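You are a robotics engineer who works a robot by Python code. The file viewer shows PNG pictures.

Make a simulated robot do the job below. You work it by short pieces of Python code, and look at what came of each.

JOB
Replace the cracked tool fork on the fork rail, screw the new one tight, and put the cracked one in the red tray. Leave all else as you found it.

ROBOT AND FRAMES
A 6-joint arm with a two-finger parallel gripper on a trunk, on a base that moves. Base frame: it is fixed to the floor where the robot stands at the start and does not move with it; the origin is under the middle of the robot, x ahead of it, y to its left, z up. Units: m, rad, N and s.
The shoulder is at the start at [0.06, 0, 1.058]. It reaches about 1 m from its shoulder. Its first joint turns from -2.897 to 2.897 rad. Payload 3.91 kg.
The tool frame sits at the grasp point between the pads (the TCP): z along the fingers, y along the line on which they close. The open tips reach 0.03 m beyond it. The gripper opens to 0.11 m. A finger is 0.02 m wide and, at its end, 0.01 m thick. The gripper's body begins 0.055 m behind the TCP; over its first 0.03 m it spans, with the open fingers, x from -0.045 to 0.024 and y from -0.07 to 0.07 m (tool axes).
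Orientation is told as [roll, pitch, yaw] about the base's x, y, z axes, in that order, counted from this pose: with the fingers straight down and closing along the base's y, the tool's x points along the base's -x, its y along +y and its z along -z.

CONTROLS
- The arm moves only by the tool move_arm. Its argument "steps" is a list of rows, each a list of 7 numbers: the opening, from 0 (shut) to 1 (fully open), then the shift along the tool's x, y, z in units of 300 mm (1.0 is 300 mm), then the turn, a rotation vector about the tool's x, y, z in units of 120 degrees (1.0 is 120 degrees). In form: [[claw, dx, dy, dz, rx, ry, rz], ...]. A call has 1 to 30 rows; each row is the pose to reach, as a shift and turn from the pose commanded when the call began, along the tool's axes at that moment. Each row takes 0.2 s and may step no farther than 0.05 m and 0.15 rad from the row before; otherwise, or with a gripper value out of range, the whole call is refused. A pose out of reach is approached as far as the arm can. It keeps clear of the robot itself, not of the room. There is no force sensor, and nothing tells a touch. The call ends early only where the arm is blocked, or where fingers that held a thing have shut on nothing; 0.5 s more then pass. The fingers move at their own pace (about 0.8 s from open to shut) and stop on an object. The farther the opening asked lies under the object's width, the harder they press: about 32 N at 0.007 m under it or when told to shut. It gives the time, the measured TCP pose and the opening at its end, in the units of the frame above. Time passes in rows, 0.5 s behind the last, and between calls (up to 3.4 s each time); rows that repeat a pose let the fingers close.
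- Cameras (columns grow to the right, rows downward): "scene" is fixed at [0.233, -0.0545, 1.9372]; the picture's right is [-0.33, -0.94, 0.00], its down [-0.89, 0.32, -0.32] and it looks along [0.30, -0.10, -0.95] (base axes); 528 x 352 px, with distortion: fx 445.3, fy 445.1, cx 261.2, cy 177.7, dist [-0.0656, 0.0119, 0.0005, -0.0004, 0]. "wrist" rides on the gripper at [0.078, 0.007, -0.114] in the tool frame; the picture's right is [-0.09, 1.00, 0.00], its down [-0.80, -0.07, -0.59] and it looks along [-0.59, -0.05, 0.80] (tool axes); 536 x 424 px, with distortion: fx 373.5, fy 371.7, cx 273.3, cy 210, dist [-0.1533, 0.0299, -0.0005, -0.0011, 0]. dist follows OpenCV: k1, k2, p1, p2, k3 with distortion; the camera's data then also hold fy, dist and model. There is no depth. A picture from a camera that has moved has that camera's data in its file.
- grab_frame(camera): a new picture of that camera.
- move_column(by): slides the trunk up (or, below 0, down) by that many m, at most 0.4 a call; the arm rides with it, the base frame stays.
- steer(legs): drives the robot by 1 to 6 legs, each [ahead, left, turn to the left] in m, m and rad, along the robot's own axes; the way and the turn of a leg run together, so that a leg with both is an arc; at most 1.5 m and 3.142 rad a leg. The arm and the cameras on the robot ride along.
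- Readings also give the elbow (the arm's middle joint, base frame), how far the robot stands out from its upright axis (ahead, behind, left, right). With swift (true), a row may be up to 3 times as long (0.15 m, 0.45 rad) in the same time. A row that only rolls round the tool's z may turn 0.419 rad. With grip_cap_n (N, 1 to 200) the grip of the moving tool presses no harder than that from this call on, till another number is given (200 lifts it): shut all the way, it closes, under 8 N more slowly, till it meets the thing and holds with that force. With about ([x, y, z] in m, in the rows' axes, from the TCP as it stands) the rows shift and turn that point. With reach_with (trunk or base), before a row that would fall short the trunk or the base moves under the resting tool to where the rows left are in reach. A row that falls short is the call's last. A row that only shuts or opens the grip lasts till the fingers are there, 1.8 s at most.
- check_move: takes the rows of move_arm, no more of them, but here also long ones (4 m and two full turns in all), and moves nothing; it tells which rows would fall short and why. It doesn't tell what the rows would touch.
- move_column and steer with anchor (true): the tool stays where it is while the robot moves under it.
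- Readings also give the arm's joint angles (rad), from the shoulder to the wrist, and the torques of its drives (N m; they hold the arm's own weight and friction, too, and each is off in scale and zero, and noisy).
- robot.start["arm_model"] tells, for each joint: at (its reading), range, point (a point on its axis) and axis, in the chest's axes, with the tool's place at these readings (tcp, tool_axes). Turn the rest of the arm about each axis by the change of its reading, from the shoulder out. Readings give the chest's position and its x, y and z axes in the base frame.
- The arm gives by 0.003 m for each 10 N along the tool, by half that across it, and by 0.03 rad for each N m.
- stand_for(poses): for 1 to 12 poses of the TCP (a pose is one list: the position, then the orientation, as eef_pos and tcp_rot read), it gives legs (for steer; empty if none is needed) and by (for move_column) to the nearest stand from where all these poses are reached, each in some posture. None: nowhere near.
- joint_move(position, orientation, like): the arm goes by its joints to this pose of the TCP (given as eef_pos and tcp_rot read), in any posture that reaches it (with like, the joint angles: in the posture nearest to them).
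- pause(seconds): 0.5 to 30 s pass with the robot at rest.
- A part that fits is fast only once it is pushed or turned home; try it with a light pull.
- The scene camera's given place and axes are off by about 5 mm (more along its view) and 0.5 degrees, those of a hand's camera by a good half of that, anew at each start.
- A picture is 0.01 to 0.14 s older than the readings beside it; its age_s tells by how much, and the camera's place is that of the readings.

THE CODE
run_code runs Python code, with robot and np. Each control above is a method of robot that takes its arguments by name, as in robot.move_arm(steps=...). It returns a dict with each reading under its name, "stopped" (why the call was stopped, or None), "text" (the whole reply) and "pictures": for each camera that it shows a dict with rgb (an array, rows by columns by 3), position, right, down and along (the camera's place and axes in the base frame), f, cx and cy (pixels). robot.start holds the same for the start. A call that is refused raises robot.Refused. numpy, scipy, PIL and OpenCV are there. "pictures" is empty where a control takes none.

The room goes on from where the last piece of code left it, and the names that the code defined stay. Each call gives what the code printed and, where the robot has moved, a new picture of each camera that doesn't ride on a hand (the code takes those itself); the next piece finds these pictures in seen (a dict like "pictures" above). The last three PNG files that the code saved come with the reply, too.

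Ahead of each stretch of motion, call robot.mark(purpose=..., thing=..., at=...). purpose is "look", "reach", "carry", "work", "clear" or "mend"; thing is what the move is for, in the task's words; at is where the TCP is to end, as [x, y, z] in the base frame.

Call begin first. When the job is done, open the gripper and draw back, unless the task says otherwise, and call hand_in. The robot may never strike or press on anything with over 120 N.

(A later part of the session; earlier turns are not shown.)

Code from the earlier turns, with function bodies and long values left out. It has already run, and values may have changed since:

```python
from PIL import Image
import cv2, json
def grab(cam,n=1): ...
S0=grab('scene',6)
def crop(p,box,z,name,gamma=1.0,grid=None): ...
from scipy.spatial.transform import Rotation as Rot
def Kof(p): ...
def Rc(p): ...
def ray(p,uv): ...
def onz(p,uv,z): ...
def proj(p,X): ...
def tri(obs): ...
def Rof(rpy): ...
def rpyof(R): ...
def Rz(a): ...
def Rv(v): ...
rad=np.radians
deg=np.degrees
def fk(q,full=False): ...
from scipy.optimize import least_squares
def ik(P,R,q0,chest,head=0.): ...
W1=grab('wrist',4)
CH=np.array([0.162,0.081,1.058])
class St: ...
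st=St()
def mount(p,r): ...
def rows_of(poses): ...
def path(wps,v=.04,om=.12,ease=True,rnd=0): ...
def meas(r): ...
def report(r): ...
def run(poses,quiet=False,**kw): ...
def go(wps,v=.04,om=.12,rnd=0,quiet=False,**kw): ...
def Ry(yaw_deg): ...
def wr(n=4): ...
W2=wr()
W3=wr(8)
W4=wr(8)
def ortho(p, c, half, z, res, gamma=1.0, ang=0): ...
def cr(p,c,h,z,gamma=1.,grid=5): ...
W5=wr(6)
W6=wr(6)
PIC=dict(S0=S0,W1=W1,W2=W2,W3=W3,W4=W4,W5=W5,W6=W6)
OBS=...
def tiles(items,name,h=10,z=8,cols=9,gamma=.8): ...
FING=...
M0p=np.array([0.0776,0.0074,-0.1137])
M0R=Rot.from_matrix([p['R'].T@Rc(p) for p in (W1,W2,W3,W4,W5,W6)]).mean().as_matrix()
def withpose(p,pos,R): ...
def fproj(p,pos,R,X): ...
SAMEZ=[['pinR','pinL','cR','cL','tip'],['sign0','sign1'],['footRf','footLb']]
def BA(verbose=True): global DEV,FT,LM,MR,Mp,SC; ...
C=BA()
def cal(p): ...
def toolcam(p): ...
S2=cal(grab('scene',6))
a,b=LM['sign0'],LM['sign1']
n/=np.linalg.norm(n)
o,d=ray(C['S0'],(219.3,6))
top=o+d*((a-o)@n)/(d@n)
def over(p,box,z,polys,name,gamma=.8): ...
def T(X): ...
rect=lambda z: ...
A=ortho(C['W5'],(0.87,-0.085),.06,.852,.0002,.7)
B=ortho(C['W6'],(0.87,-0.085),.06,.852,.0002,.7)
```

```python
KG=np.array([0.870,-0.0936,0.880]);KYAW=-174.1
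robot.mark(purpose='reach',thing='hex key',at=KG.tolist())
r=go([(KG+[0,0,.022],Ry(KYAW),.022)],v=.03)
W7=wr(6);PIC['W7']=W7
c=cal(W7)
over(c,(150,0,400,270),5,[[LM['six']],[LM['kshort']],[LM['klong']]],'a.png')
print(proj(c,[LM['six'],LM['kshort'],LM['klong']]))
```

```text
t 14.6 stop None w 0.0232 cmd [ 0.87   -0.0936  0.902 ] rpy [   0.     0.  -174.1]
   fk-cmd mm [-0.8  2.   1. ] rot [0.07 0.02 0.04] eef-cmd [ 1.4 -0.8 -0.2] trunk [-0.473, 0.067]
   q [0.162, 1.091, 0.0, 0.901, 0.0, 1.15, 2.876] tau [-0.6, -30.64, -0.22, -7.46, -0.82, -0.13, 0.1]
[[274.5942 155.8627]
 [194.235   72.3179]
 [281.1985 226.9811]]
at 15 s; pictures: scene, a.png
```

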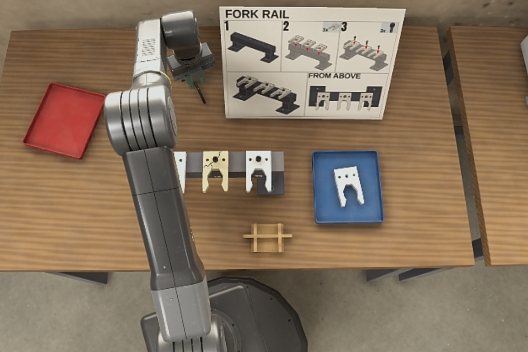

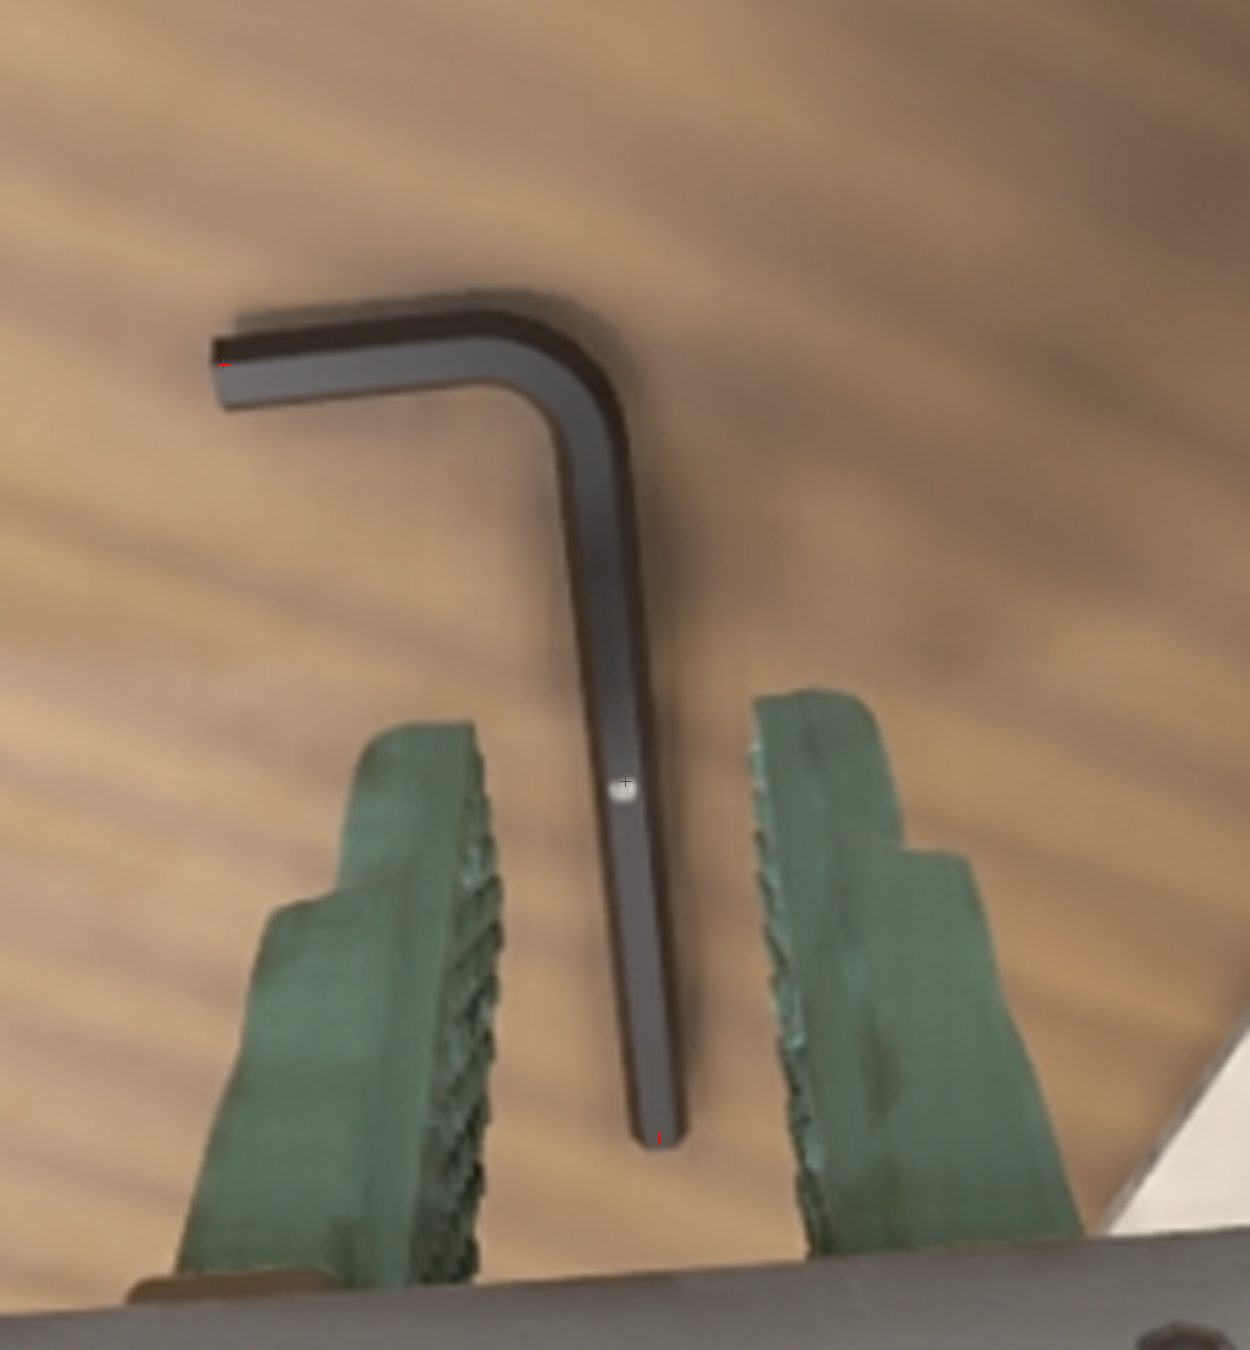

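```python
OBS['six']['W7']=(274.2,157.4)
OBS['kshort']=dict(W5=(372.5,11.8),W6=(297.9,65.0),W7=(192.6,76.7))
OBS['klong']=dict(W4=(503.8,60.0),W5=(308.6,127.2),W7=(281.6,229.6))
SAMEZ.append(['six','kshort','klong'])
FING['W7']=(.0232,(244.5,144.0),(300.2,139))
C=BA()
```

```text
cost 50.77211280872538 124 mount mm [ 3.7105 -1.5769 -3.8306] [0.7962 0.3864 1.438 ] deg [-0.4932 -0.2097 -0.0291] [0.1327 0.1491 0.0816] finger [0.0093 0.0296 0.0005]
W1 [ 0.26  0.24 -0.19] [-0.04 -0.01  0.02]
W2 [-0.16 -0.09 -0.06] [ 0.03  0.06 -0.04]
W3 [-0.2  -0.2   0.56] [-0.    0.07 -0.02]
W4 [ 0.1   0.11 -0.26] [0.06 0.   0.04]
W5 [0.43 0.09 0.11] [-0.05 -0.05  0.02]
W6 [-0.62 -0.48 -0.02] [-0.07  0.17 -0.01]
W7 [ 0.42 -0.13 -0.34] [-0.    0.09  0.  ]
screw [ 0.6084 -0.0752  0.9698] [0.4 0.5 1.7] [('W3', [-0.1, 0.0]), ('W4', [-0.0, -0.1]), ('S0', [-0.1, -0.2])]
pinR [ 0.6025 -0.0933  0.9623] [0.4 0.5 1.7] [('W3', [0.1, -0.1]), ('W4', [0.0, 0.1]), ('S0', [0.0, 0.1])]
pinL [ 0.6146 -0.0574  0.9622] [0.4 0.5 1.7] [('W3', [0.0, -0.0]), ('W4', [-0.0, 0.0]), ('S0', [-0.1, 0.0])]
cR [ 0.6202 -0.1096  0.9623] [0.4 0.5 1.7] [('W3', [-0.2, 0.1]), ('W4', [0.1, -0.1]), ('S0', [-0.4, 0.1])]
cL [ 0.6382 -0.0549  0.9623] [0.4 0.5 1.7] [('W3', [0.1, 0.0]), ('W4', [-0.0, 0.0]), ('S0', [0.3, 0.2])]
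tip [ 0.5279 -0.0777  0.9623] [0.5 0.5 1.7] [('W2', [-0.1, 0.1]), ('W3', [0.0, 0.0]), ('W4', [-0.0, -0.1])]
footRf [ 0.5269 -0.1486  0.8521] [0.7 0.8 2.3] [('W2', [0.1, -0.4]), ('W3', [-0.3, 0.3]), ('W4', [0.2, -0.3]), ('S0', [0.2, 0.3])]
sign0 [ 0.7553 -0.1383  0.8543] [0.7 0.6 1.9] [('W4', [-0.5, 0.1]), ('W5', [0.1, 0.1]), ('W6', [-0.0, -0.3]), ('S0', [-0.8, -0.4])]
sign1 [ 0.9357 -0.2012  0.8541] [0.8 1.  2. ] [('W5', [0.5, -0.4]), ('W6', [0.0, 0.5])]
six [ 0.8631 -0.0941  0.8558] [0.6 0.4 1.8] [('W5', [-0.1, -0.3]), ('W6', [0.1, 0.4]), ('S0', [-0.1, 0.4]), ('W7', [0.2, -0.2])]
kshort [ 0.9033 -0.0577  0.8557] [0.6 0.5 1.8] [('W5', [0.3, -0.5]), ('W6', [0.2, 0.5]), ('W7', [0.0, 0.0])]
klong [ 0.8165 -0.0987  0.8557] [0.7 0.5 1.7] [('W4', [0.1, 0.1]), ('W5', [-0.0, 0.4]), ('W7', [-0.3, -0.2])]
footLb [0.711  0.062  0.8519] [1.  0.8 2.3] [('W1', [0.3, 0.4]), ('W5', [-0.1, 0.3])]
screwR [ 0.577  -0.1699  0.9693] [0.6 1.  1.9] [('W4', [-0.0, -0.0]), ('S0', [0.0, -0.1])]
screwL [0.6403 0.019  0.9686] [3.2 0.9 5.2] [('W3', [0.0, -0.0]), ('S0', [0.2, -0.1])]
woodc [ 0.4367 -0.1797  0.8588] [1.  1.1 2.4] [('W2', [0.5, -0.2]), ('W3', [-0.2, -0.3]), ('W4', [0.3, 0.5])]
at 15 s; pictures: none, as the robot has not moved
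```

```python
KG[2]=.8803
def grip(w,**kw): return run([(st.P,st.R,w)],**kw)
r=go([(KG,Ry(KYAW),.022)],v=.01)
r=grip(0,grip_cap_n=15)
W8=wr(4)
over(cal(W8),(150,0,400,270),4,[[LM['six']],[LM['kshort']],[LM['klong']]],'a.png')
```

```text
t 15.9 stop None w 0.0232 cmd [ 0.87   -0.0936  0.8803] rpy [   0.     0.  -174.1]
   fk-cmd mm [-2.  -0.5  1.6] rot [ 0.07  0.02 -0.14] eef-cmd [-0.3 -3.3  1.3] trunk [-0.473, 0.067]
   q [0.166, 1.119, 0.0, 0.909, 0.0, 1.114, 2.875] tau [0.12, -29.66, -0.2, -7.6, -0.72, 0.0, 0.01]
t 17.2 stop None w 0.0061 cmd [ 0.87   -0.0936  0.8803] rpy [   0.     0.  -174.1]
   fk-cmd mm [-2.1 -0.5  1.7] rot [ 0.04 -0.21 -0.14] eef-cmd [-0.2 -3.3  1. ] trunk [-0.473, 0.067]
   q [0.166, 1.117, 0.0, 0.913, 0.0, 1.108, 2.875] tau [0.02, -29.99, -0.29, -7.76, -0.69, -0.02, 0.03]
at 17 s; pictures: scene, a.png
```

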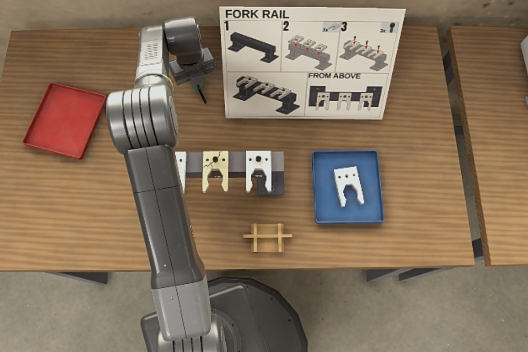

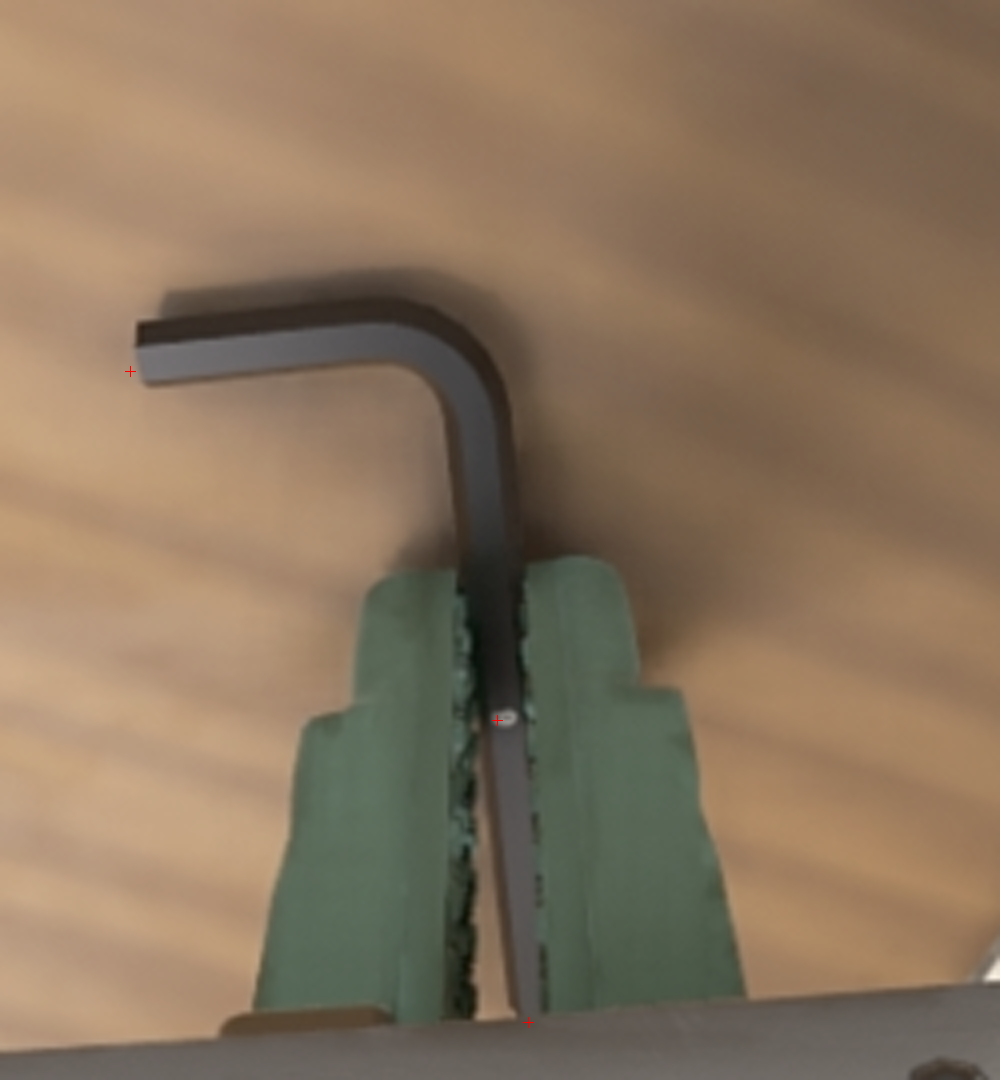

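```python
RA=-18.35;RR=Rz(rad(RA));O=np.array([*LM['screw'][:2],0])
def W(x,y,z): return O+RR@np.array([x,y,z])
def toR(X): return (np.array(X)-O)@RR
for n in ('pinR','pinL','cR','cL','tip','screwR','screwL'): print(n,toR(LM[n]))
for z in (.9525,.9503):
    print(z,'tip bottom',toR(onz(C['W3'],(170.5,66.5),z)),toR(onz(C['W2'],(251.5,208.5),z)),'cL bottom',toR(onz(C['W4'],(271.5,37),z)))
    print('  front',[toR(onz(C[k],uv,z))[:2] for k,uv in [('W3',(306,110.5)),('W3',(376,87)),('W4',(177,5)),('W4',(163,150))]])
    print('  back',[toR(onz(C[k],uv,z))[:2] for k,uv in [('W3',(330,180)),('W3',(372,167.3)),('W4',(286,3)),('W4',(245,185))]])
A=ortho(C['W3'],W(-.03,.04,0),.08,.9623,.0002,1,RA);B=ortho(C['W4'],W(-.03,0,0),.08,.9623,.0002,1,RA)
Image.fromarray(np.hstack([A,B])).save('a.png')
A=ortho(C['W3'],O,.009,.9698,.000025,.55,0);B=ortho(C['W4'],O,.009,.9698,.000025,.5,0)
Image.fromarray(np.hstack([A,B])).save('b.png')
```

```text
pinR [ 0.0001 -0.019   0.9623]
pinL [0.0003 0.0188 0.9622]
cR [ 0.0221 -0.029   0.9623]
cL [0.022  0.0287 0.9623]
tip [-0.0756 -0.0277  0.9623]
screwR [ 0.0001 -0.0997  0.9693]
screwL [0.0007 0.0995 0.9686]
0.9525 tip bottom [-0.0762 -0.027   0.9525] [-0.0778 -0.0268  0.9525] cL bottom [0.0218 0.0295 0.9525]
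  front [array([-0.0262,  0.0299]), array([-0.0254,  0.0697]), array([-0.0235,  0.0345]), array([-0.0237, -0.0423])]
  back [array([0.0222, 0.0289]), array([0.023 , 0.0556]), array([0.0247, 0.0458]), array([ 0.0254, -0.0552])]
0.9503 tip bottom [-0.0759 -0.0278  0.9503] [-0.0763 -0.0274  0.9503] cL bottom [0.0219 0.029  0.9503]
  front [array([-0.0254,  0.0298]), array([-0.0245,  0.07  ]), array([-0.024 ,  0.0342]), array([-0.0241, -0.0436])]
  back [array([0.0236, 0.0287]), array([0.0245, 0.0558]), array([0.0249, 0.0456]), array([ 0.0255, -0.0566])]
at 17 s; pictures: a.png, b.png
```

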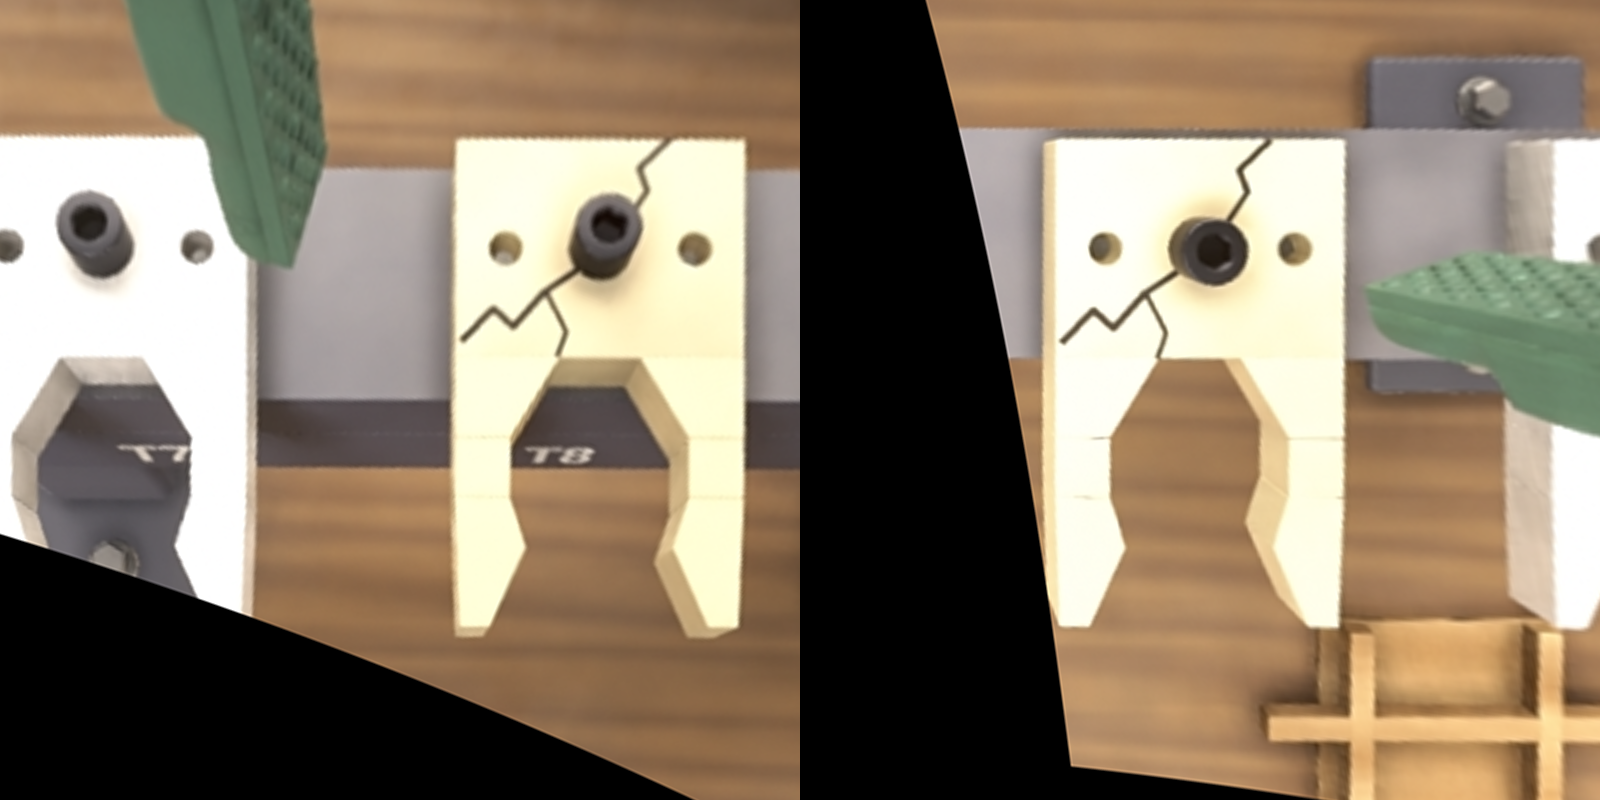

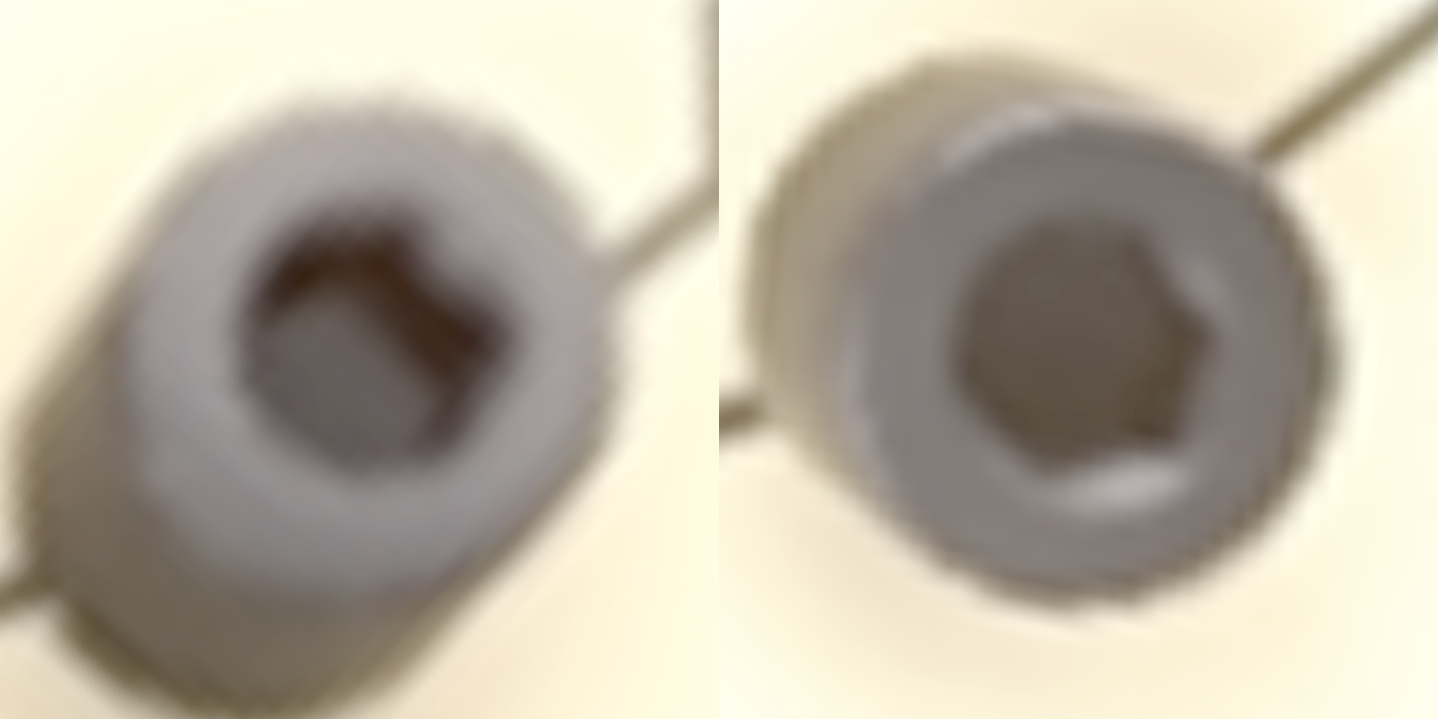

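```python
PK=W(0.002,-0.05,0.9808);PYAW=-195
robot.mark(purpose='carry',thing='hex key',at=PK.tolist())
r=go([(KG+[-.005,.015,.06],Ry(KYAW),0),([0.77,-0.06,1.03],Ry(-178),0),(PK+[0.01,0,.05],Ry(PYAW+2),0),(PK+[0,0,.02],Ry(PYAW),0)],v=.035,rnd=1.0)
W9=wr(4);c=cal(W9)
over(c,(0,0,536,270),3,[[LM[n]] for n in('screw','pinR','pinL','cR','cL','screwR')],'a.png')
```

```text
t 19.9 stop None w 0.006 cmd [ 0.5945 -0.1233  1.0008] rpy [  0.   0. 165.]
   fk-cmd mm [19.1  2.3 23.7] rot [ 0.68 -0.58  3.09] eef-cmd [18.9  0.3 24.2] trunk [-0.473, 0.067]
   q [0.332, 0.482, 0.0, 1.642, 0.016, 1.012, 3.009] tau [-0.38, -16.75, -0.18, -7.19, -0.8, 0.03, 0.09]
at 20 s; pictures: scene, a.png
```

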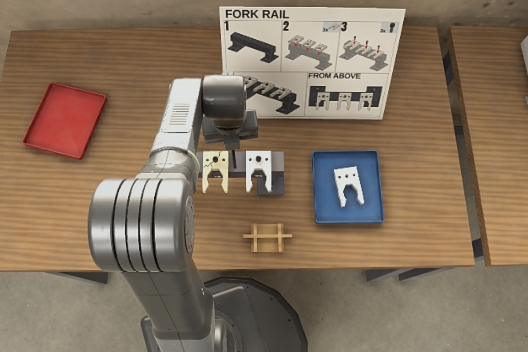

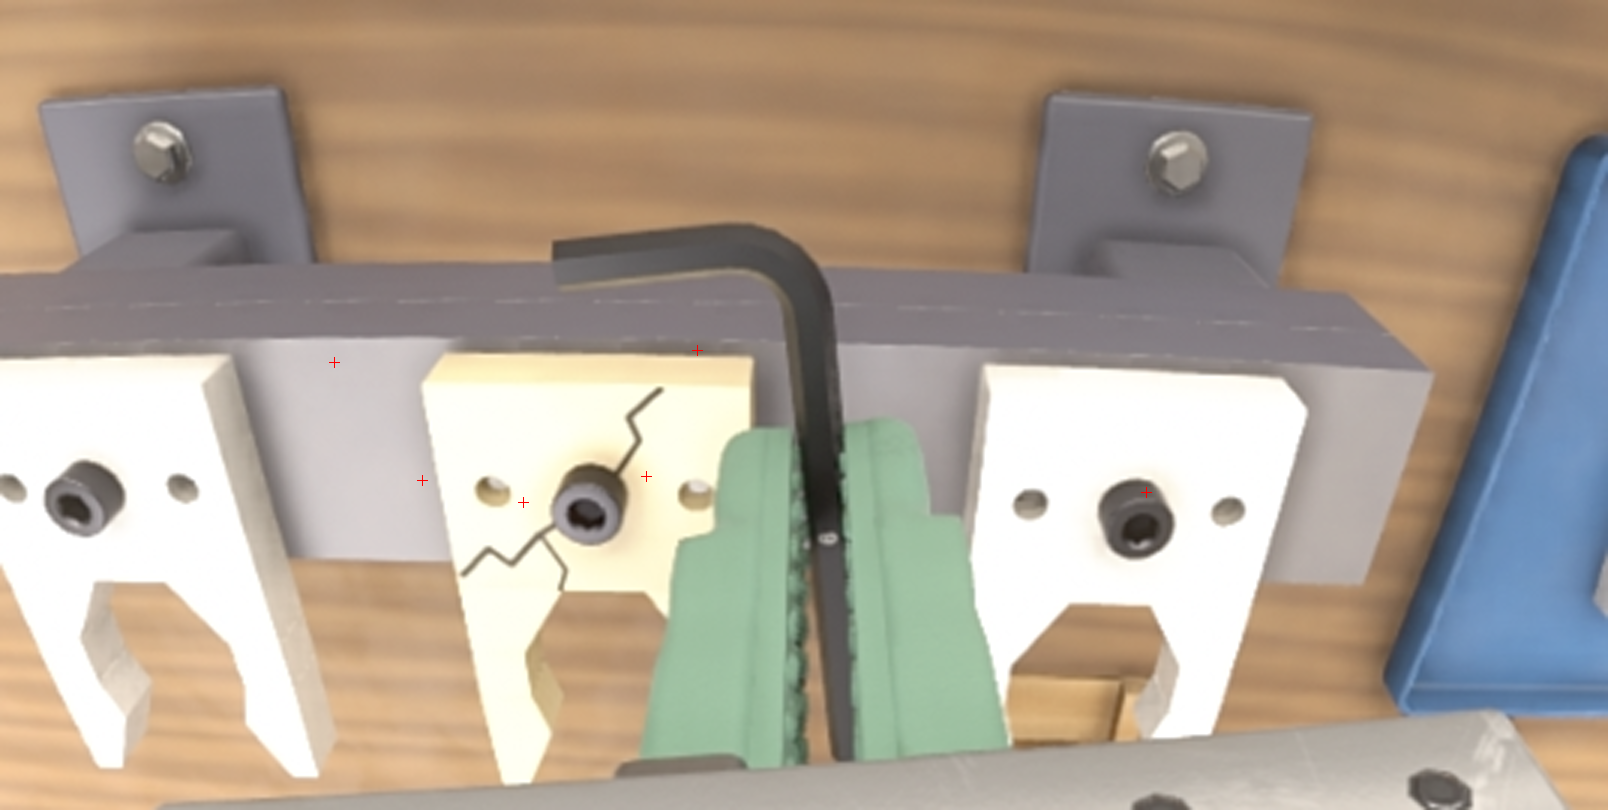

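```python
print(r['text']); print(r.keys())
print(meas(r)[0],deg(rpyof(meas(r)[1])))
Rm=Rc(W9)@M0R.T;print(W9['position']-Rm@M0p,deg(rpyof(Rm)))
for y in (-195,-192,-190,-188): print(y,ik(PK,Ry(y),r['joint angles'],CH))
sv=(st.P,st.R);st.P,st.R=KG.copy(),Ry(KYAW)
ps=path([(KG+[-.005,.015,.06],Ry(KYAW),0),([0.77,-0.06,1.03],Ry(-178),0),(PK+[0.01,0,.05],Ry(PYAW+2),0),(PK+[0,0,.02],Ry(PYAW),0)],v=.035,rnd=1.0)
st.P,st.R=sv
for i,p in enumerate(ps): print(i+1,p[0],deg(rpyof(p[1])).round(1))
```

```text
t: 19.9
eef_pos: [0.6134, -0.123, 1.025]
tcp_rot: [-0.013, 0.006, 2.933]
width: 0.006
joint angles: [0.332, 0.482, 0.0, 1.642, 0.016, 1.012, 3.009]
joint torques: [-0.38, -16.75, -0.18, -7.19, -0.8, 0.03, 0.09]
elbow: [0.3706, 0.0271, 1.4615]
out of reach, approached as far as the arm can: row 12 (row 12: joint 6 at its end (1 is at the shoulder); short by 0.017 m and 0.035 rad)
joints allow a turn about the tool's z of: [0.0, -5.934]
trunk travel left (down, up): [-0.473, 0.067]
robot x, y, heading: [0.1627, 0.0752, -0.006]
stands out: [0.552, 0.28, 0.28, 0.28]
chest position: [0.1641, 0.079, 1.0584]
chest axes: [[1.0, -0.0025, -0.0006], [0.0025, 1.0, 0.0006], [0.0006, -0.0006, 1.0]]
dict_keys(['stopped', 'text', 't', 'eef_pos', 'tcp_rot', 'width', 'joint angles', 'joint torques', 'elbow', 'out of reach, approached as far as the arm can', "joints allow a turn about the tool's z of", 'trunk travel left (down, up)', 'robot x, y, heading', 'stands out', 'chest position', 'chest axes', 'pictures'])
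[ 0.6136 -0.121   1.0245] [ -0.8001   0.4088 168.0897]
[ 0.6144 -0.1244  1.0243] [ -0.7133   0.3411 168.2162]
-195 (array([0.3654, 0.5313, 0.    , 1.7263, 0.0286, 0.8833, 3.002 ]), np.float64(0.009604418073832678))
-192 (array([0.3467, 0.5299, 0.    , 1.7333, 0.0012, 0.878 , 3.002 ]), np.float64(0.0008634313476435009))
-190 (array([ 0.3449,  0.5298,  0.    ,  1.7341, -0.0015,  0.8774,  2.9723]), np.float64(6.949435962793778e-09))
-188 (array([ 0.3449,  0.5298,  0.    ,  1.7341, -0.0015,  0.8774,  2.9373]), np.float64(7.818061252290385e-11))
1 [ 0.8685 -0.0891  0.8982] [   0.     0.  -174.1]
2 [ 0.8623 -0.0816  0.9291] [   0.     0.  -174.1]
3 [ 0.847  -0.0754  0.9559] [   0.     0.  -174.8]
4 [ 0.8239 -0.0705  0.9791] [   0.     0.  -175.8]
5 [ 0.7997 -0.0658  1.0019] [   0.     0.  -176.8]
6 [ 0.7742 -0.0642  1.0205] [   0.     0.  -177.8]
7 [ 0.7456 -0.0698  1.0294] [  0.    0.  179.8]
8 [ 0.7145 -0.0812  1.0303] [  0.   0. 177.]
9 [ 0.6831 -0.0932  1.0304] [  0.    0.  174.1]
10 [ 0.6518 -0.1052  1.0306] [  0.    0.  171.3]
11 [ 0.6223 -0.1161  1.0278] [  0.    0.  168.4]
12 [ 0.5993 -0.1233  1.0151] [  0.   0. 166.]
13 [ 0.5945 -0.1233  1.0008] [  0.   0. 165.]
at 20 s; pictures: none, as the robot has not moved
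```

```python
print(robot.check_move(steps=[[0,0,0,0,0,0,0]])['text'])
print(robot.check_move(steps=[[0,0,0,0,0,0,3/120]])['text'])
print(robot.check_move(steps=[[0,0,0,0,0,0,6/120]])['text'])
def pnp(p,obs,P0,R0_,sp=.002,sr=.15,s=.35):
    X=np.array([LM[k] if isinstance(k,str) else k for k,_ in obs]);uv=np.array([u for _,u in obs])
    def f(x):
        R=Rv(x[3:])@R0_;return np.r_[((fproj(p,P0+x[:3]+R@Mp,R@MR,X)-uv)/s).ravel(),x[:3]/sp,x[3:]/rad(sr)]
    o=least_squares(f,np.zeros(6),x_scale=1e-3)
    print('pnp d mm',(o.x[:3]*1e3).round(2),'deg',deg(o.x[3:]).round(2),'res',(o.fun[:-6]*s).round(1))
    return P0+o.x[:3],Rv(o.x[3:])@R0_
o9=[('screw',(195.4,171.3)),('pinL',(163.8,163.5)),('pinR',(231.6,164.6)),('cL',(140.5,127.3)),('screwR',(380,176)),('screwL',(24.6,169.3)),('footLb',(13,33.5))]
Rm=Rot.from_matrix([Rc(W9)@M0R.T,Rof(r['tcp_rot']),Rv(rad([-.09,-.07,.03]))@meas(r)[1]]).mean().as_matrix()
P9,R9=pnp(W9,o9[:5],np.array([.6145,-.1228,1.0243]),Rm);print(P9,deg(rpyof(R9)))
tiles([(n,W9,uv) for n,uv in o9],'a.png')
```

```text
every row is in reach
every row is in reach
would fall short: row 1 (row 1: joint 6 at its end (1 is at the shoulder); short by 0.001 m and 0.105 rad; no clear posture reaches the last pose from here; it does with the base 0.1 m ahead and 0.0 to the left; it does with the tool turned by [0.244, -0.087, 0.0] rad about the base axes; with reach_with the robot looks for a place from which the rows are in reach)
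pnp d mm [ 0.42  0.82 -0.53] deg [ 0.09 -0.03  0.17] res [-0.3  0.   0.2 -0.1  0.3  0.4 -0.2  0.1 -0.1 -0.4]
[ 0.6149 -0.122   1.0238] [ -0.8244   0.4046 168.2929]
at 20 s; pictures: scene, a.png
```

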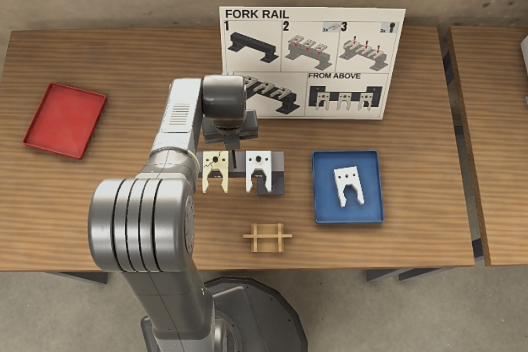

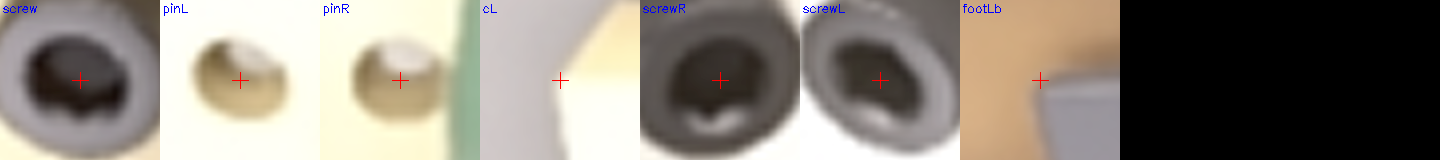

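```python
st.P,st.R=P9,R9;W9['P'],W9['R']=P9,R9
def run(poses,quiet=False,**kw):
    for i in range(0,len(poses),30):
        ch=poses[i:i+30];rows=rows_of(ch)
        t=robot.check_move(steps=rows)['text']
        if 'every row is in reach' not in t: raise RuntimeError(t)
        r=robot.move_arm(steps=rows,**kw)
        st.r=r; st.P,st.R,st.w=np.array(ch[-1][0]),ch[-1][1],ch[-1][2]
        st.log.append((st.P,st.R,{k:v for k,v in r.items() if k!='pictures'}))
        if r['stopped'] or any('out of reach' in k for k in r):
            report(r); print(r['text']); raise RuntimeError('stopped')
    if not quiet: report(r)
    return r
PK=W(0.003,-0.05,0.9808);PYAW=-189
robot.mark(purpose='carry',thing='hex key',at=PK.tolist())
r=go([(PK+[0,0,.015],Ry(PYAW),0)],v=.02)
W10=wr(4);c=cal(W10)
over(c,(0,0,536,270),3,[[LM[n]] for n in('screw','pinR','pinL','cR','cL','screwR')],'a.png')
print(proj(c,[LM[n] for n in('screw','pinR','pinL','cR','cL','screwR')]))
```

```text
t 20.6 stop None w 0.006 cmd [ 0.5955 -0.1236  0.9958] rpy [  0.   0. 171.]
   fk-cmd mm [-3.2  2.6  1.7] rot [ 0.01  0.52 -0.13] eef-cmd [-2.5  1.6  1.9] trunk [-0.473, 0.067]
   q [0.34, 0.497, 0.0, 1.723, -0.005, 0.93, 2.964] tau [-0.63, -17.22, -0.46, -6.68, -0.76, -0.02, 0.1]
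[[161.8177 163.7209]
 [206.6846 157.4659]
 [125.6181 153.2197]
 [228.6491 113.8153]
 [ 96.7393 108.601 ]
 [382.3152 175.6403]]
at 21 s; pictures: scene, a.png
```

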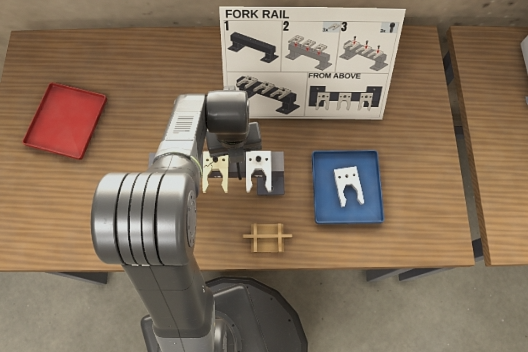

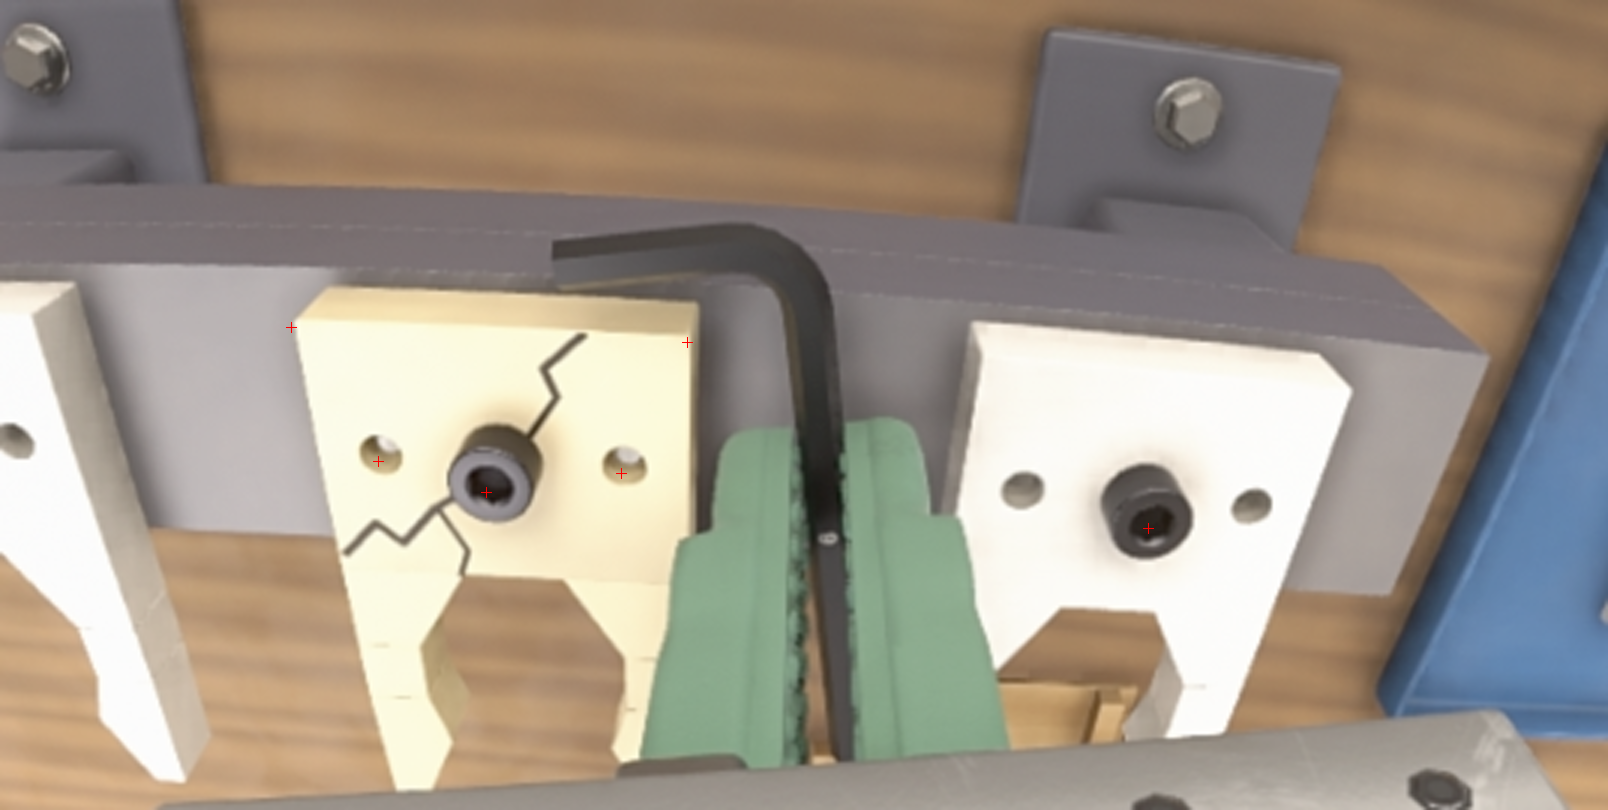

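```python
from scipy.ndimage import map_coordinates
def samp(c,X,ch=None):
    uv=fproj(c,c['position'],Rc(c),X.reshape(-1,3));g=c['rgb'].astype(float);g=g.mean(2) if ch is None else g[...,ch]
    return map_coordinates(g,[uv[:,1],uv[:,0]],order=1,mode='constant',cval=np.nan).reshape(X.shape[:-1])
def circ(c,X,r0,dr=.002,it=3):
    X=np.array(X,float)
    for k in range(it):
        th=np.linspace(0,2*np.pi,48,endpoint=False);rr=np.linspace(r0-dr,r0+dr,41)
        D=np.stack([np.cos(th),np.sin(th),0*th],1)
        I=samp(c,X+D[:,None]*rr[None,:,None])
        if np.isnan(I).any(): return None
        G=np.gradient(I,axis=1);G=np.clip(G-.5*G.max(1,keepdims=True),0,None)
        if (G.sum(1)<=0).any(): return None
        re=(G*rr).sum(1)/G.sum(1);pts=D[:,:2]*re[:,None]
        o=least_squares(lambda x:(np.linalg.norm(pts-x[:2],axis=1)-x[2])*1e4,[0,0,r0],loss='cauchy',x_scale=1e-3)
        X[:2]+=o.x[:2];dr=max(.001,dr*.6)
    return X,o.x[2],np.median(np.abs(o.fun))*.1,np.median(I[:,-1])-np.median(I[:,0])
ZF=.9623
HOLES={'pinL':LM['pinL'],'pinR':LM['pinR']}
for n,y in [('LL',.1187),('LR',.0808),('RL',-.0808),('RR',-.1187)]: HOLES[n]=W(0.0002,y,ZF)
def holes(c,use=None):
    out=[]
    for n,X in HOLES.items():
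        if use and n not in use: continue
        if (X-c['position'])@c['along']<.03: continue
        o=circ(c,X,.0033,.0025)
        if o and abs(o[1]-.0033)<.0005 and o[2]<.09 and o[3]>35: out.append((n,tuple(proj(c,o[0])[0].round(2))))
    return out
PIC['W9']=W9;PIC['W10']=W10
for k in ('W3','W4','W5','W9','W10'):
    c=C[k] if k in C else cal(PIC[k]);h=holes(c);print(k,[(n,np.array(u).tolist()) for n,u in h])
    for n,uv in h: OBS.setdefault(n,{})[k]=uv
P10,R10=pnp(W10,[(HOLES[n],uv) for n,uv in h],st.P,st.R)
```

```text
W3 [('pinL', [304.33, 164.48]), ('pinR', [243.78, 185.12]), ('LL', [476.07, 107.56]), ('LR', [410.05, 129.15])]
W4 [('pinL', [220.3, 53.78]), ('pinR', [208.34, 127.84])]
W5 []
W9 [('pinL', [163.82, 163.54]), ('pinR', [231.3, 164.65]), ('LR', [60.36, 162.41]), ('RL', [343.07, 167.72]), ('RR', [408.89, 170.13])]
W10 [('pinL', [126.51, 151.16]), ('pinR', [207.73, 154.9]), ('RL', [340.48, 163.16]), ('RR', [416.82, 168.4])]
pnp d mm [-0.63  0.73  1.07] deg [-0.03  0.01 -0.  ] res [ 0.1 -0.2 -0.1  0.3 -0.  -0.2  0.1  0.1]
at 21 s; pictures: none, as the robot has not moved
```

```python
import inspect
def BA(verbose=True):
    global Mp,MR,LM,SC,DEV,FT
    ws=[k for k in PIC if k!='S0'];names=[n for n in OBS if len(OBS[n])>1]
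    X0=np.array([tri([(PIC[k],uv) for k,uv in OBS[n].items()])[0] if n not in HOLES else HOLES[n] for n in names])
    x0=np.r_[np.zeros(12),[0.008,0.03,0],np.zeros(6*len(ws)),X0.ravel()]
    def un(x):
        mp=M0p+x[:3];mR=Rv(x[3:6])@M0R
        cams={'S0':(S0['position']+x[6:9],Rv(x[9:12])@Rc(S0))};d=x[15:15+6*len(ws)].reshape(-1,6)
        for k,e in zip(ws,d):
            R=Rv(e[3:])@PIC[k]['R'];cams[k]=(PIC[k]['P']+e[:3]+R@mp,R@mR)
        return mp,mR,cams,d,dict(zip(names,x[15+6*len(ws):].reshape(-1,3)))
    RC={k:Rc(PIC[k]) for k in ws}
    def f(x):
        mp,mR,cams,d,X=un(x)
        res=[x[:3]/.003,x[3:6]/rad(.3),x[6:9]/.007,x[9:12]/rad(.5),(x[12:15]-[0.009,0.0297,0])/[.001,.0005,.0005]]
        for k,e in zip(ws,d):
            p=PIC[k];res+=[e[:3]/p.get('sp',.0006),e[3:]/rad(p.get('sr',.12))]
            R=Rv(e[3:])@p['R']
            res+=[(p['P']+e[:3]+R@M0p-p['position'])/.001,Rot.from_matrix(R@M0R@RC[k].T).as_rotvec()/rad(.15)]
        for n in names:
            for k,uv in OBS[n].items(): res.append((fproj(PIC[k],*cams[k],X[n])[0]-uv)/(.15 if n in HOLES and k!='S0' else .8 if n[:2] in('ks','kl','fo','si','wo') else .35))
        for g in SAMEZ: z=np.array([X[n][2] for n in g]);res.append((z-z.mean())/.0003)
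        for k,(w,a,b) in FING.items():
            res.append(((fproj(PIC[k],mp,mR,np.array([[x[12],-w/2-x[14],x[13]],[x[12],w/2+x[14],x[13]]]))-[a,b])/.6).ravel())
        return np.concatenate(res)
    s=least_squares(f,x0,x_scale=1e-3);mp,mR,cams,d,X=un(s.x)
    sd=np.sqrt(np.diag(np.linalg.inv(s.jac.T@s.jac)))
    Mp,MR,LM,DEV,FT=mp,mR,X,dict(zip(ws,d)),s.x[12:15];SC=cams['S0']
    print('cost',2*s.cost,len(s.fun)-len(x0),'mount mm',s.x[:3]*1e3,sd[:3]*1e3,'deg',deg(s.x[3:6]),deg(sd[3:6]),'finger',s.x[12:15])
    if verbose:
        for k,e in zip(ws,d): print(k,(e[:3]*1e3).round(2),deg(e[3:]).round(2))
        for n,q in zip(names,sd[15+6*len(ws):].reshape(-1,3)): print(n,X[n],toR(X[n])[:2],(q*1e3).round(1),[(k,(fproj(PIC[k],*cams[k],X[n])[0]-uv).round(1).tolist()) for k,uv in OBS[n].items()])
    return {k:withpose(PIC[k],*cams[k]) for k in cams}
for p in (W9,W10): p['sp']=.002;p['sr']=.25
for n,uv in o9:
    if n not in HOLES: OBS[n]['W9']=uv
OBS['screw']['W10']=(162.5,161.3);OBS['cL']['W10']=(98,106.2);OBS['screwR']['W10']=(382.7,173.5)
SAMEZ[0]+=['LR','RL','RR']
C=BA()
```

```text
cost 76.40288525754926 166 mount mm [ 3.6358 -1.5348 -3.6001] [0.6278 0.3139 0.8099] deg [-0.469  -0.2341 -0.0344] [0.1025 0.1215 0.0792] finger [0.0092 0.0298 0.0005]
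W1 [ 0.37  0.29 -0.2 ] [-0.06 -0.02  0.02]
W2 [-0.29 -0.21 -0.09] [ 0.02  0.06 -0.05]
W3 [-0.38 -0.3   0.74] [-0.    0.07 -0.01]
W4 [ 0.11 -0.03 -0.29] [0.06 0.01 0.04]
W5 [0.55 0.13 0.13] [-0.05 -0.05  0.  ]
W6 [-0.65 -0.65 -0.07] [-0.07  0.16 -0.  ]
W7 [ 0.49 -0.25 -0.41] [-0.01  0.09  0.01]
W9 [ 0.22 -0.57  0.37] [-0.04  0.06 -0.07]
W10 [-0.32  0.53  1.07] [-0.08  0.4  -0.01]
screw [ 0.6084 -0.0755  0.9696] [ 0.0001 -0.0003] [0.3 0.3 1. ] [('W3', [-0.1, 0.0]), ('W4', [0.0, -0.1]), ('S0', [-0.1, -0.2]), ('W9', [-0.5, -0.1]), ('W10', [0.4, 0.1])]
pinR [ 0.6025 -0.0935  0.9621] [ 0.0003 -0.0193] [0.3 0.3 1. ] [('W3', [0.0, 0.0]), ('W4', [0.1, -0.1]), ('S0', [0.0, 0.1]), ('W9', [0.2, 0.0]), ('W10', [-0.1, 0.0])]
pinL [ 0.6145 -0.0576  0.9622] [0.0003 0.0186] [0.3 0.3 1. ] [('W3', [0.0, -0.0]), ('W4', [-0.1, 0.1]), ('S0', [-0.1, 0.0]), ('W9', [-0.1, -0.0]), ('W10', [0.0, -0.0])]
cR [ 0.6202 -0.1099  0.9622] [ 0.0221 -0.0292] [0.4 0.4 1. ] [('W3', [-0.2, 0.0]), ('W4', [0.1, -0.1]), ('S0', [-0.4, 0.1])]
cL [ 0.6382 -0.0552  0.962 ] [0.0221 0.0284] [0.3 0.4 1. ] [('W3', [-0.1, -0.0]), ('W4', [0.0, 0.1]), ('S0', [0.4, 0.2]), ('W9', [-0.3, 0.0]), ('W10', [-0.0, 0.0])]
tip [ 0.5279 -0.078   0.9621] [-0.0755 -0.028 ] [0.4 0.4 1. ] [('W2', [-0.2, 0.0]), ('W3', [0.1, 0.1]), ('W4', [-0.0, -0.1])]
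footRf [ 0.5269 -0.1488  0.8525] [-0.0542 -0.0955] [0.6 0.7 1.4] [('W2', [0.2, -0.2]), ('W3', [-0.3, 0.3]), ('W4', [0.0, -0.2]), ('S0', [0.1, 0.2])]
sign0 [ 0.7552 -0.1385  0.8541] [ 0.1593 -0.0139] [0.7 0.6 1.4] [('W4', [-0.4, -0.1]), ('W5', [0.1, 0.2]), ('W6', [0.1, -0.4]), ('S0', [-0.8, -0.4])]
sign1 [ 0.9355 -0.2012  0.854 ] [ 0.3502 -0.0166] [0.8 1.  1.4] [('W5', [0.5, -0.4]), ('W6', [0.0, 0.5])]
six [ 0.863  -0.0942  0.8555] [0.2477 0.0621] [0.6 0.5 1.2] [('W5', [-0.2, -0.3]), ('W6', [0.1, 0.2]), ('S0', [-0.1, 0.4]), ('W7', [0.2, -0.2])]
kshort [ 0.9033 -0.0578  0.8555] [0.2744 0.1094] [0.6 0.5 1.2] [('W5', [0.2, -0.5]), ('W6', [0.2, 0.3]), ('W7', [0.0, 0.1])]
klong [ 0.8164 -0.0989  0.8555] [0.2049 0.043 ] [0.6 0.5 1.2] [('W4', [0.1, -0.1]), ('W5', [-0.0, 0.5]), ('W7', [-0.2, -0.2])]
footLb [0.7116 0.0618 0.8525] [0.0549 0.1626] [0.6 0.7 1.4] [('W1', [0.3, 0.6]), ('W5', [-0.0, -0.0]), ('W9', [0.2, 0.2])]
screwR [ 0.5769 -0.1701  0.9693] [ 0.0001 -0.1   ] [0.5 0.5 1.1] [('W4', [-0.2, 0.1]), ('S0', [0.0, -0.1]), ('W9', [-0.6, -0.4]), ('W10', [0.5, 0.2])]
screwL [0.6397 0.0188 0.9696] [0.0002 0.0991] [0.4 0.5 1. ] [('W3', [0.4, 0.1]), ('S0', [0.2, -0.1]), ('W9', [0.4, 0.0])]
woodc [ 0.4366 -0.18    0.8589] [-0.13   -0.1536] [0.9 1.1 1.9] [('W2', [0.5, -0.2]), ('W3', [-0.2, -0.3]), ('W4', [0.2, 0.5])]
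LR [0.6342 0.0009 0.9623] [0.0005 0.0803] [0.4 0.5 1. ] [('W3', [-0.1, -0.0]), ('W9', [-0.1, -0.0])]
RL [ 0.583  -0.1521  0.9621] [ 0.0001 -0.081 ] [0.4 0.4 1.1] [('W9', [0.0, 0.1]), ('W10', [-0.0, -0.1])]
RR [ 0.5711 -0.1881  0.9622] [ 0.0001 -0.1189] [0.5 0.5 1.1] [('W9', [0.1, -0.0]), ('W10', [-0.1, 0.0])]
at 21 s; pictures: none, as the robot has not moved
```

```python
O=np.array([*((LM['pinL']+LM['pinR'])/2)[:2],0]);RA=-18.45;RR=Rz(rad(RA));ZF=.9622
for n,y in [('pinL',.019),('pinR',-.019),('LL',.1186),('LR',.0807),('RL',-.0807),('RR',-.1186)]: HOLES[n]=W(0,y,ZF)
robot.mark(purpose='carry',thing='hex key',at=PK.tolist())
r=go([(PK-[0,0,.0005],Ry(PYAW),0)],v=.008)
Wa=wr(3)
r=grip(.0145)
Wb=wr(3)
Image.fromarray(np.hstack([over(cal(p),(150,20,350,270),4,[],None) for p in (Wa,Wb)])).save('a.png')
h=holes(cal(Wb));pnp(Wb,[(HOLES[n],uv) for n,uv in h],st.P,st.R)
```

```text
t 21.4 stop None w 0.006 cmd [ 0.5955 -0.1236  0.9803] rpy [  0.   0. 171.]
   fk-cmd mm [-2.6  2.6  2.1] rot [-0.08  0.5  -0.05] eef-cmd [-1.9  1.7  3. ] trunk [-0.473, 0.067]
   q [0.339, 0.525, 0.0, 1.737, -0.007, 0.887, 2.965] tau [0.28, -16.46, -0.16, -5.77, -0.62, -0.11, 0.03]
t 22.2 stop None w 0.014 cmd [ 0.5955 -0.1236  0.9803] rpy [  0.   0. 171.]
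   fk-cmd mm [-2.8  2.7  1.2] rot [-0.04  0.61  0.01] eef-cmd [-1.7  1.3  1.7] trunk [-0.473, 0.067]
   q [0.339, 0.527, 0.0, 1.737, -0.007, 0.887, 2.964] tau [-0.32, -17.37, -0.3, -6.13, -0.64, -0.04, 0.09]
pnp d mm [-0.46  0.88  0.72] deg [-0.04  0.01 -0.07] res [-0.  -0.1  0.1  0.1 -0.1 -0.1  0.   0.1]
at 22 s; pictures: scene, a.png
```

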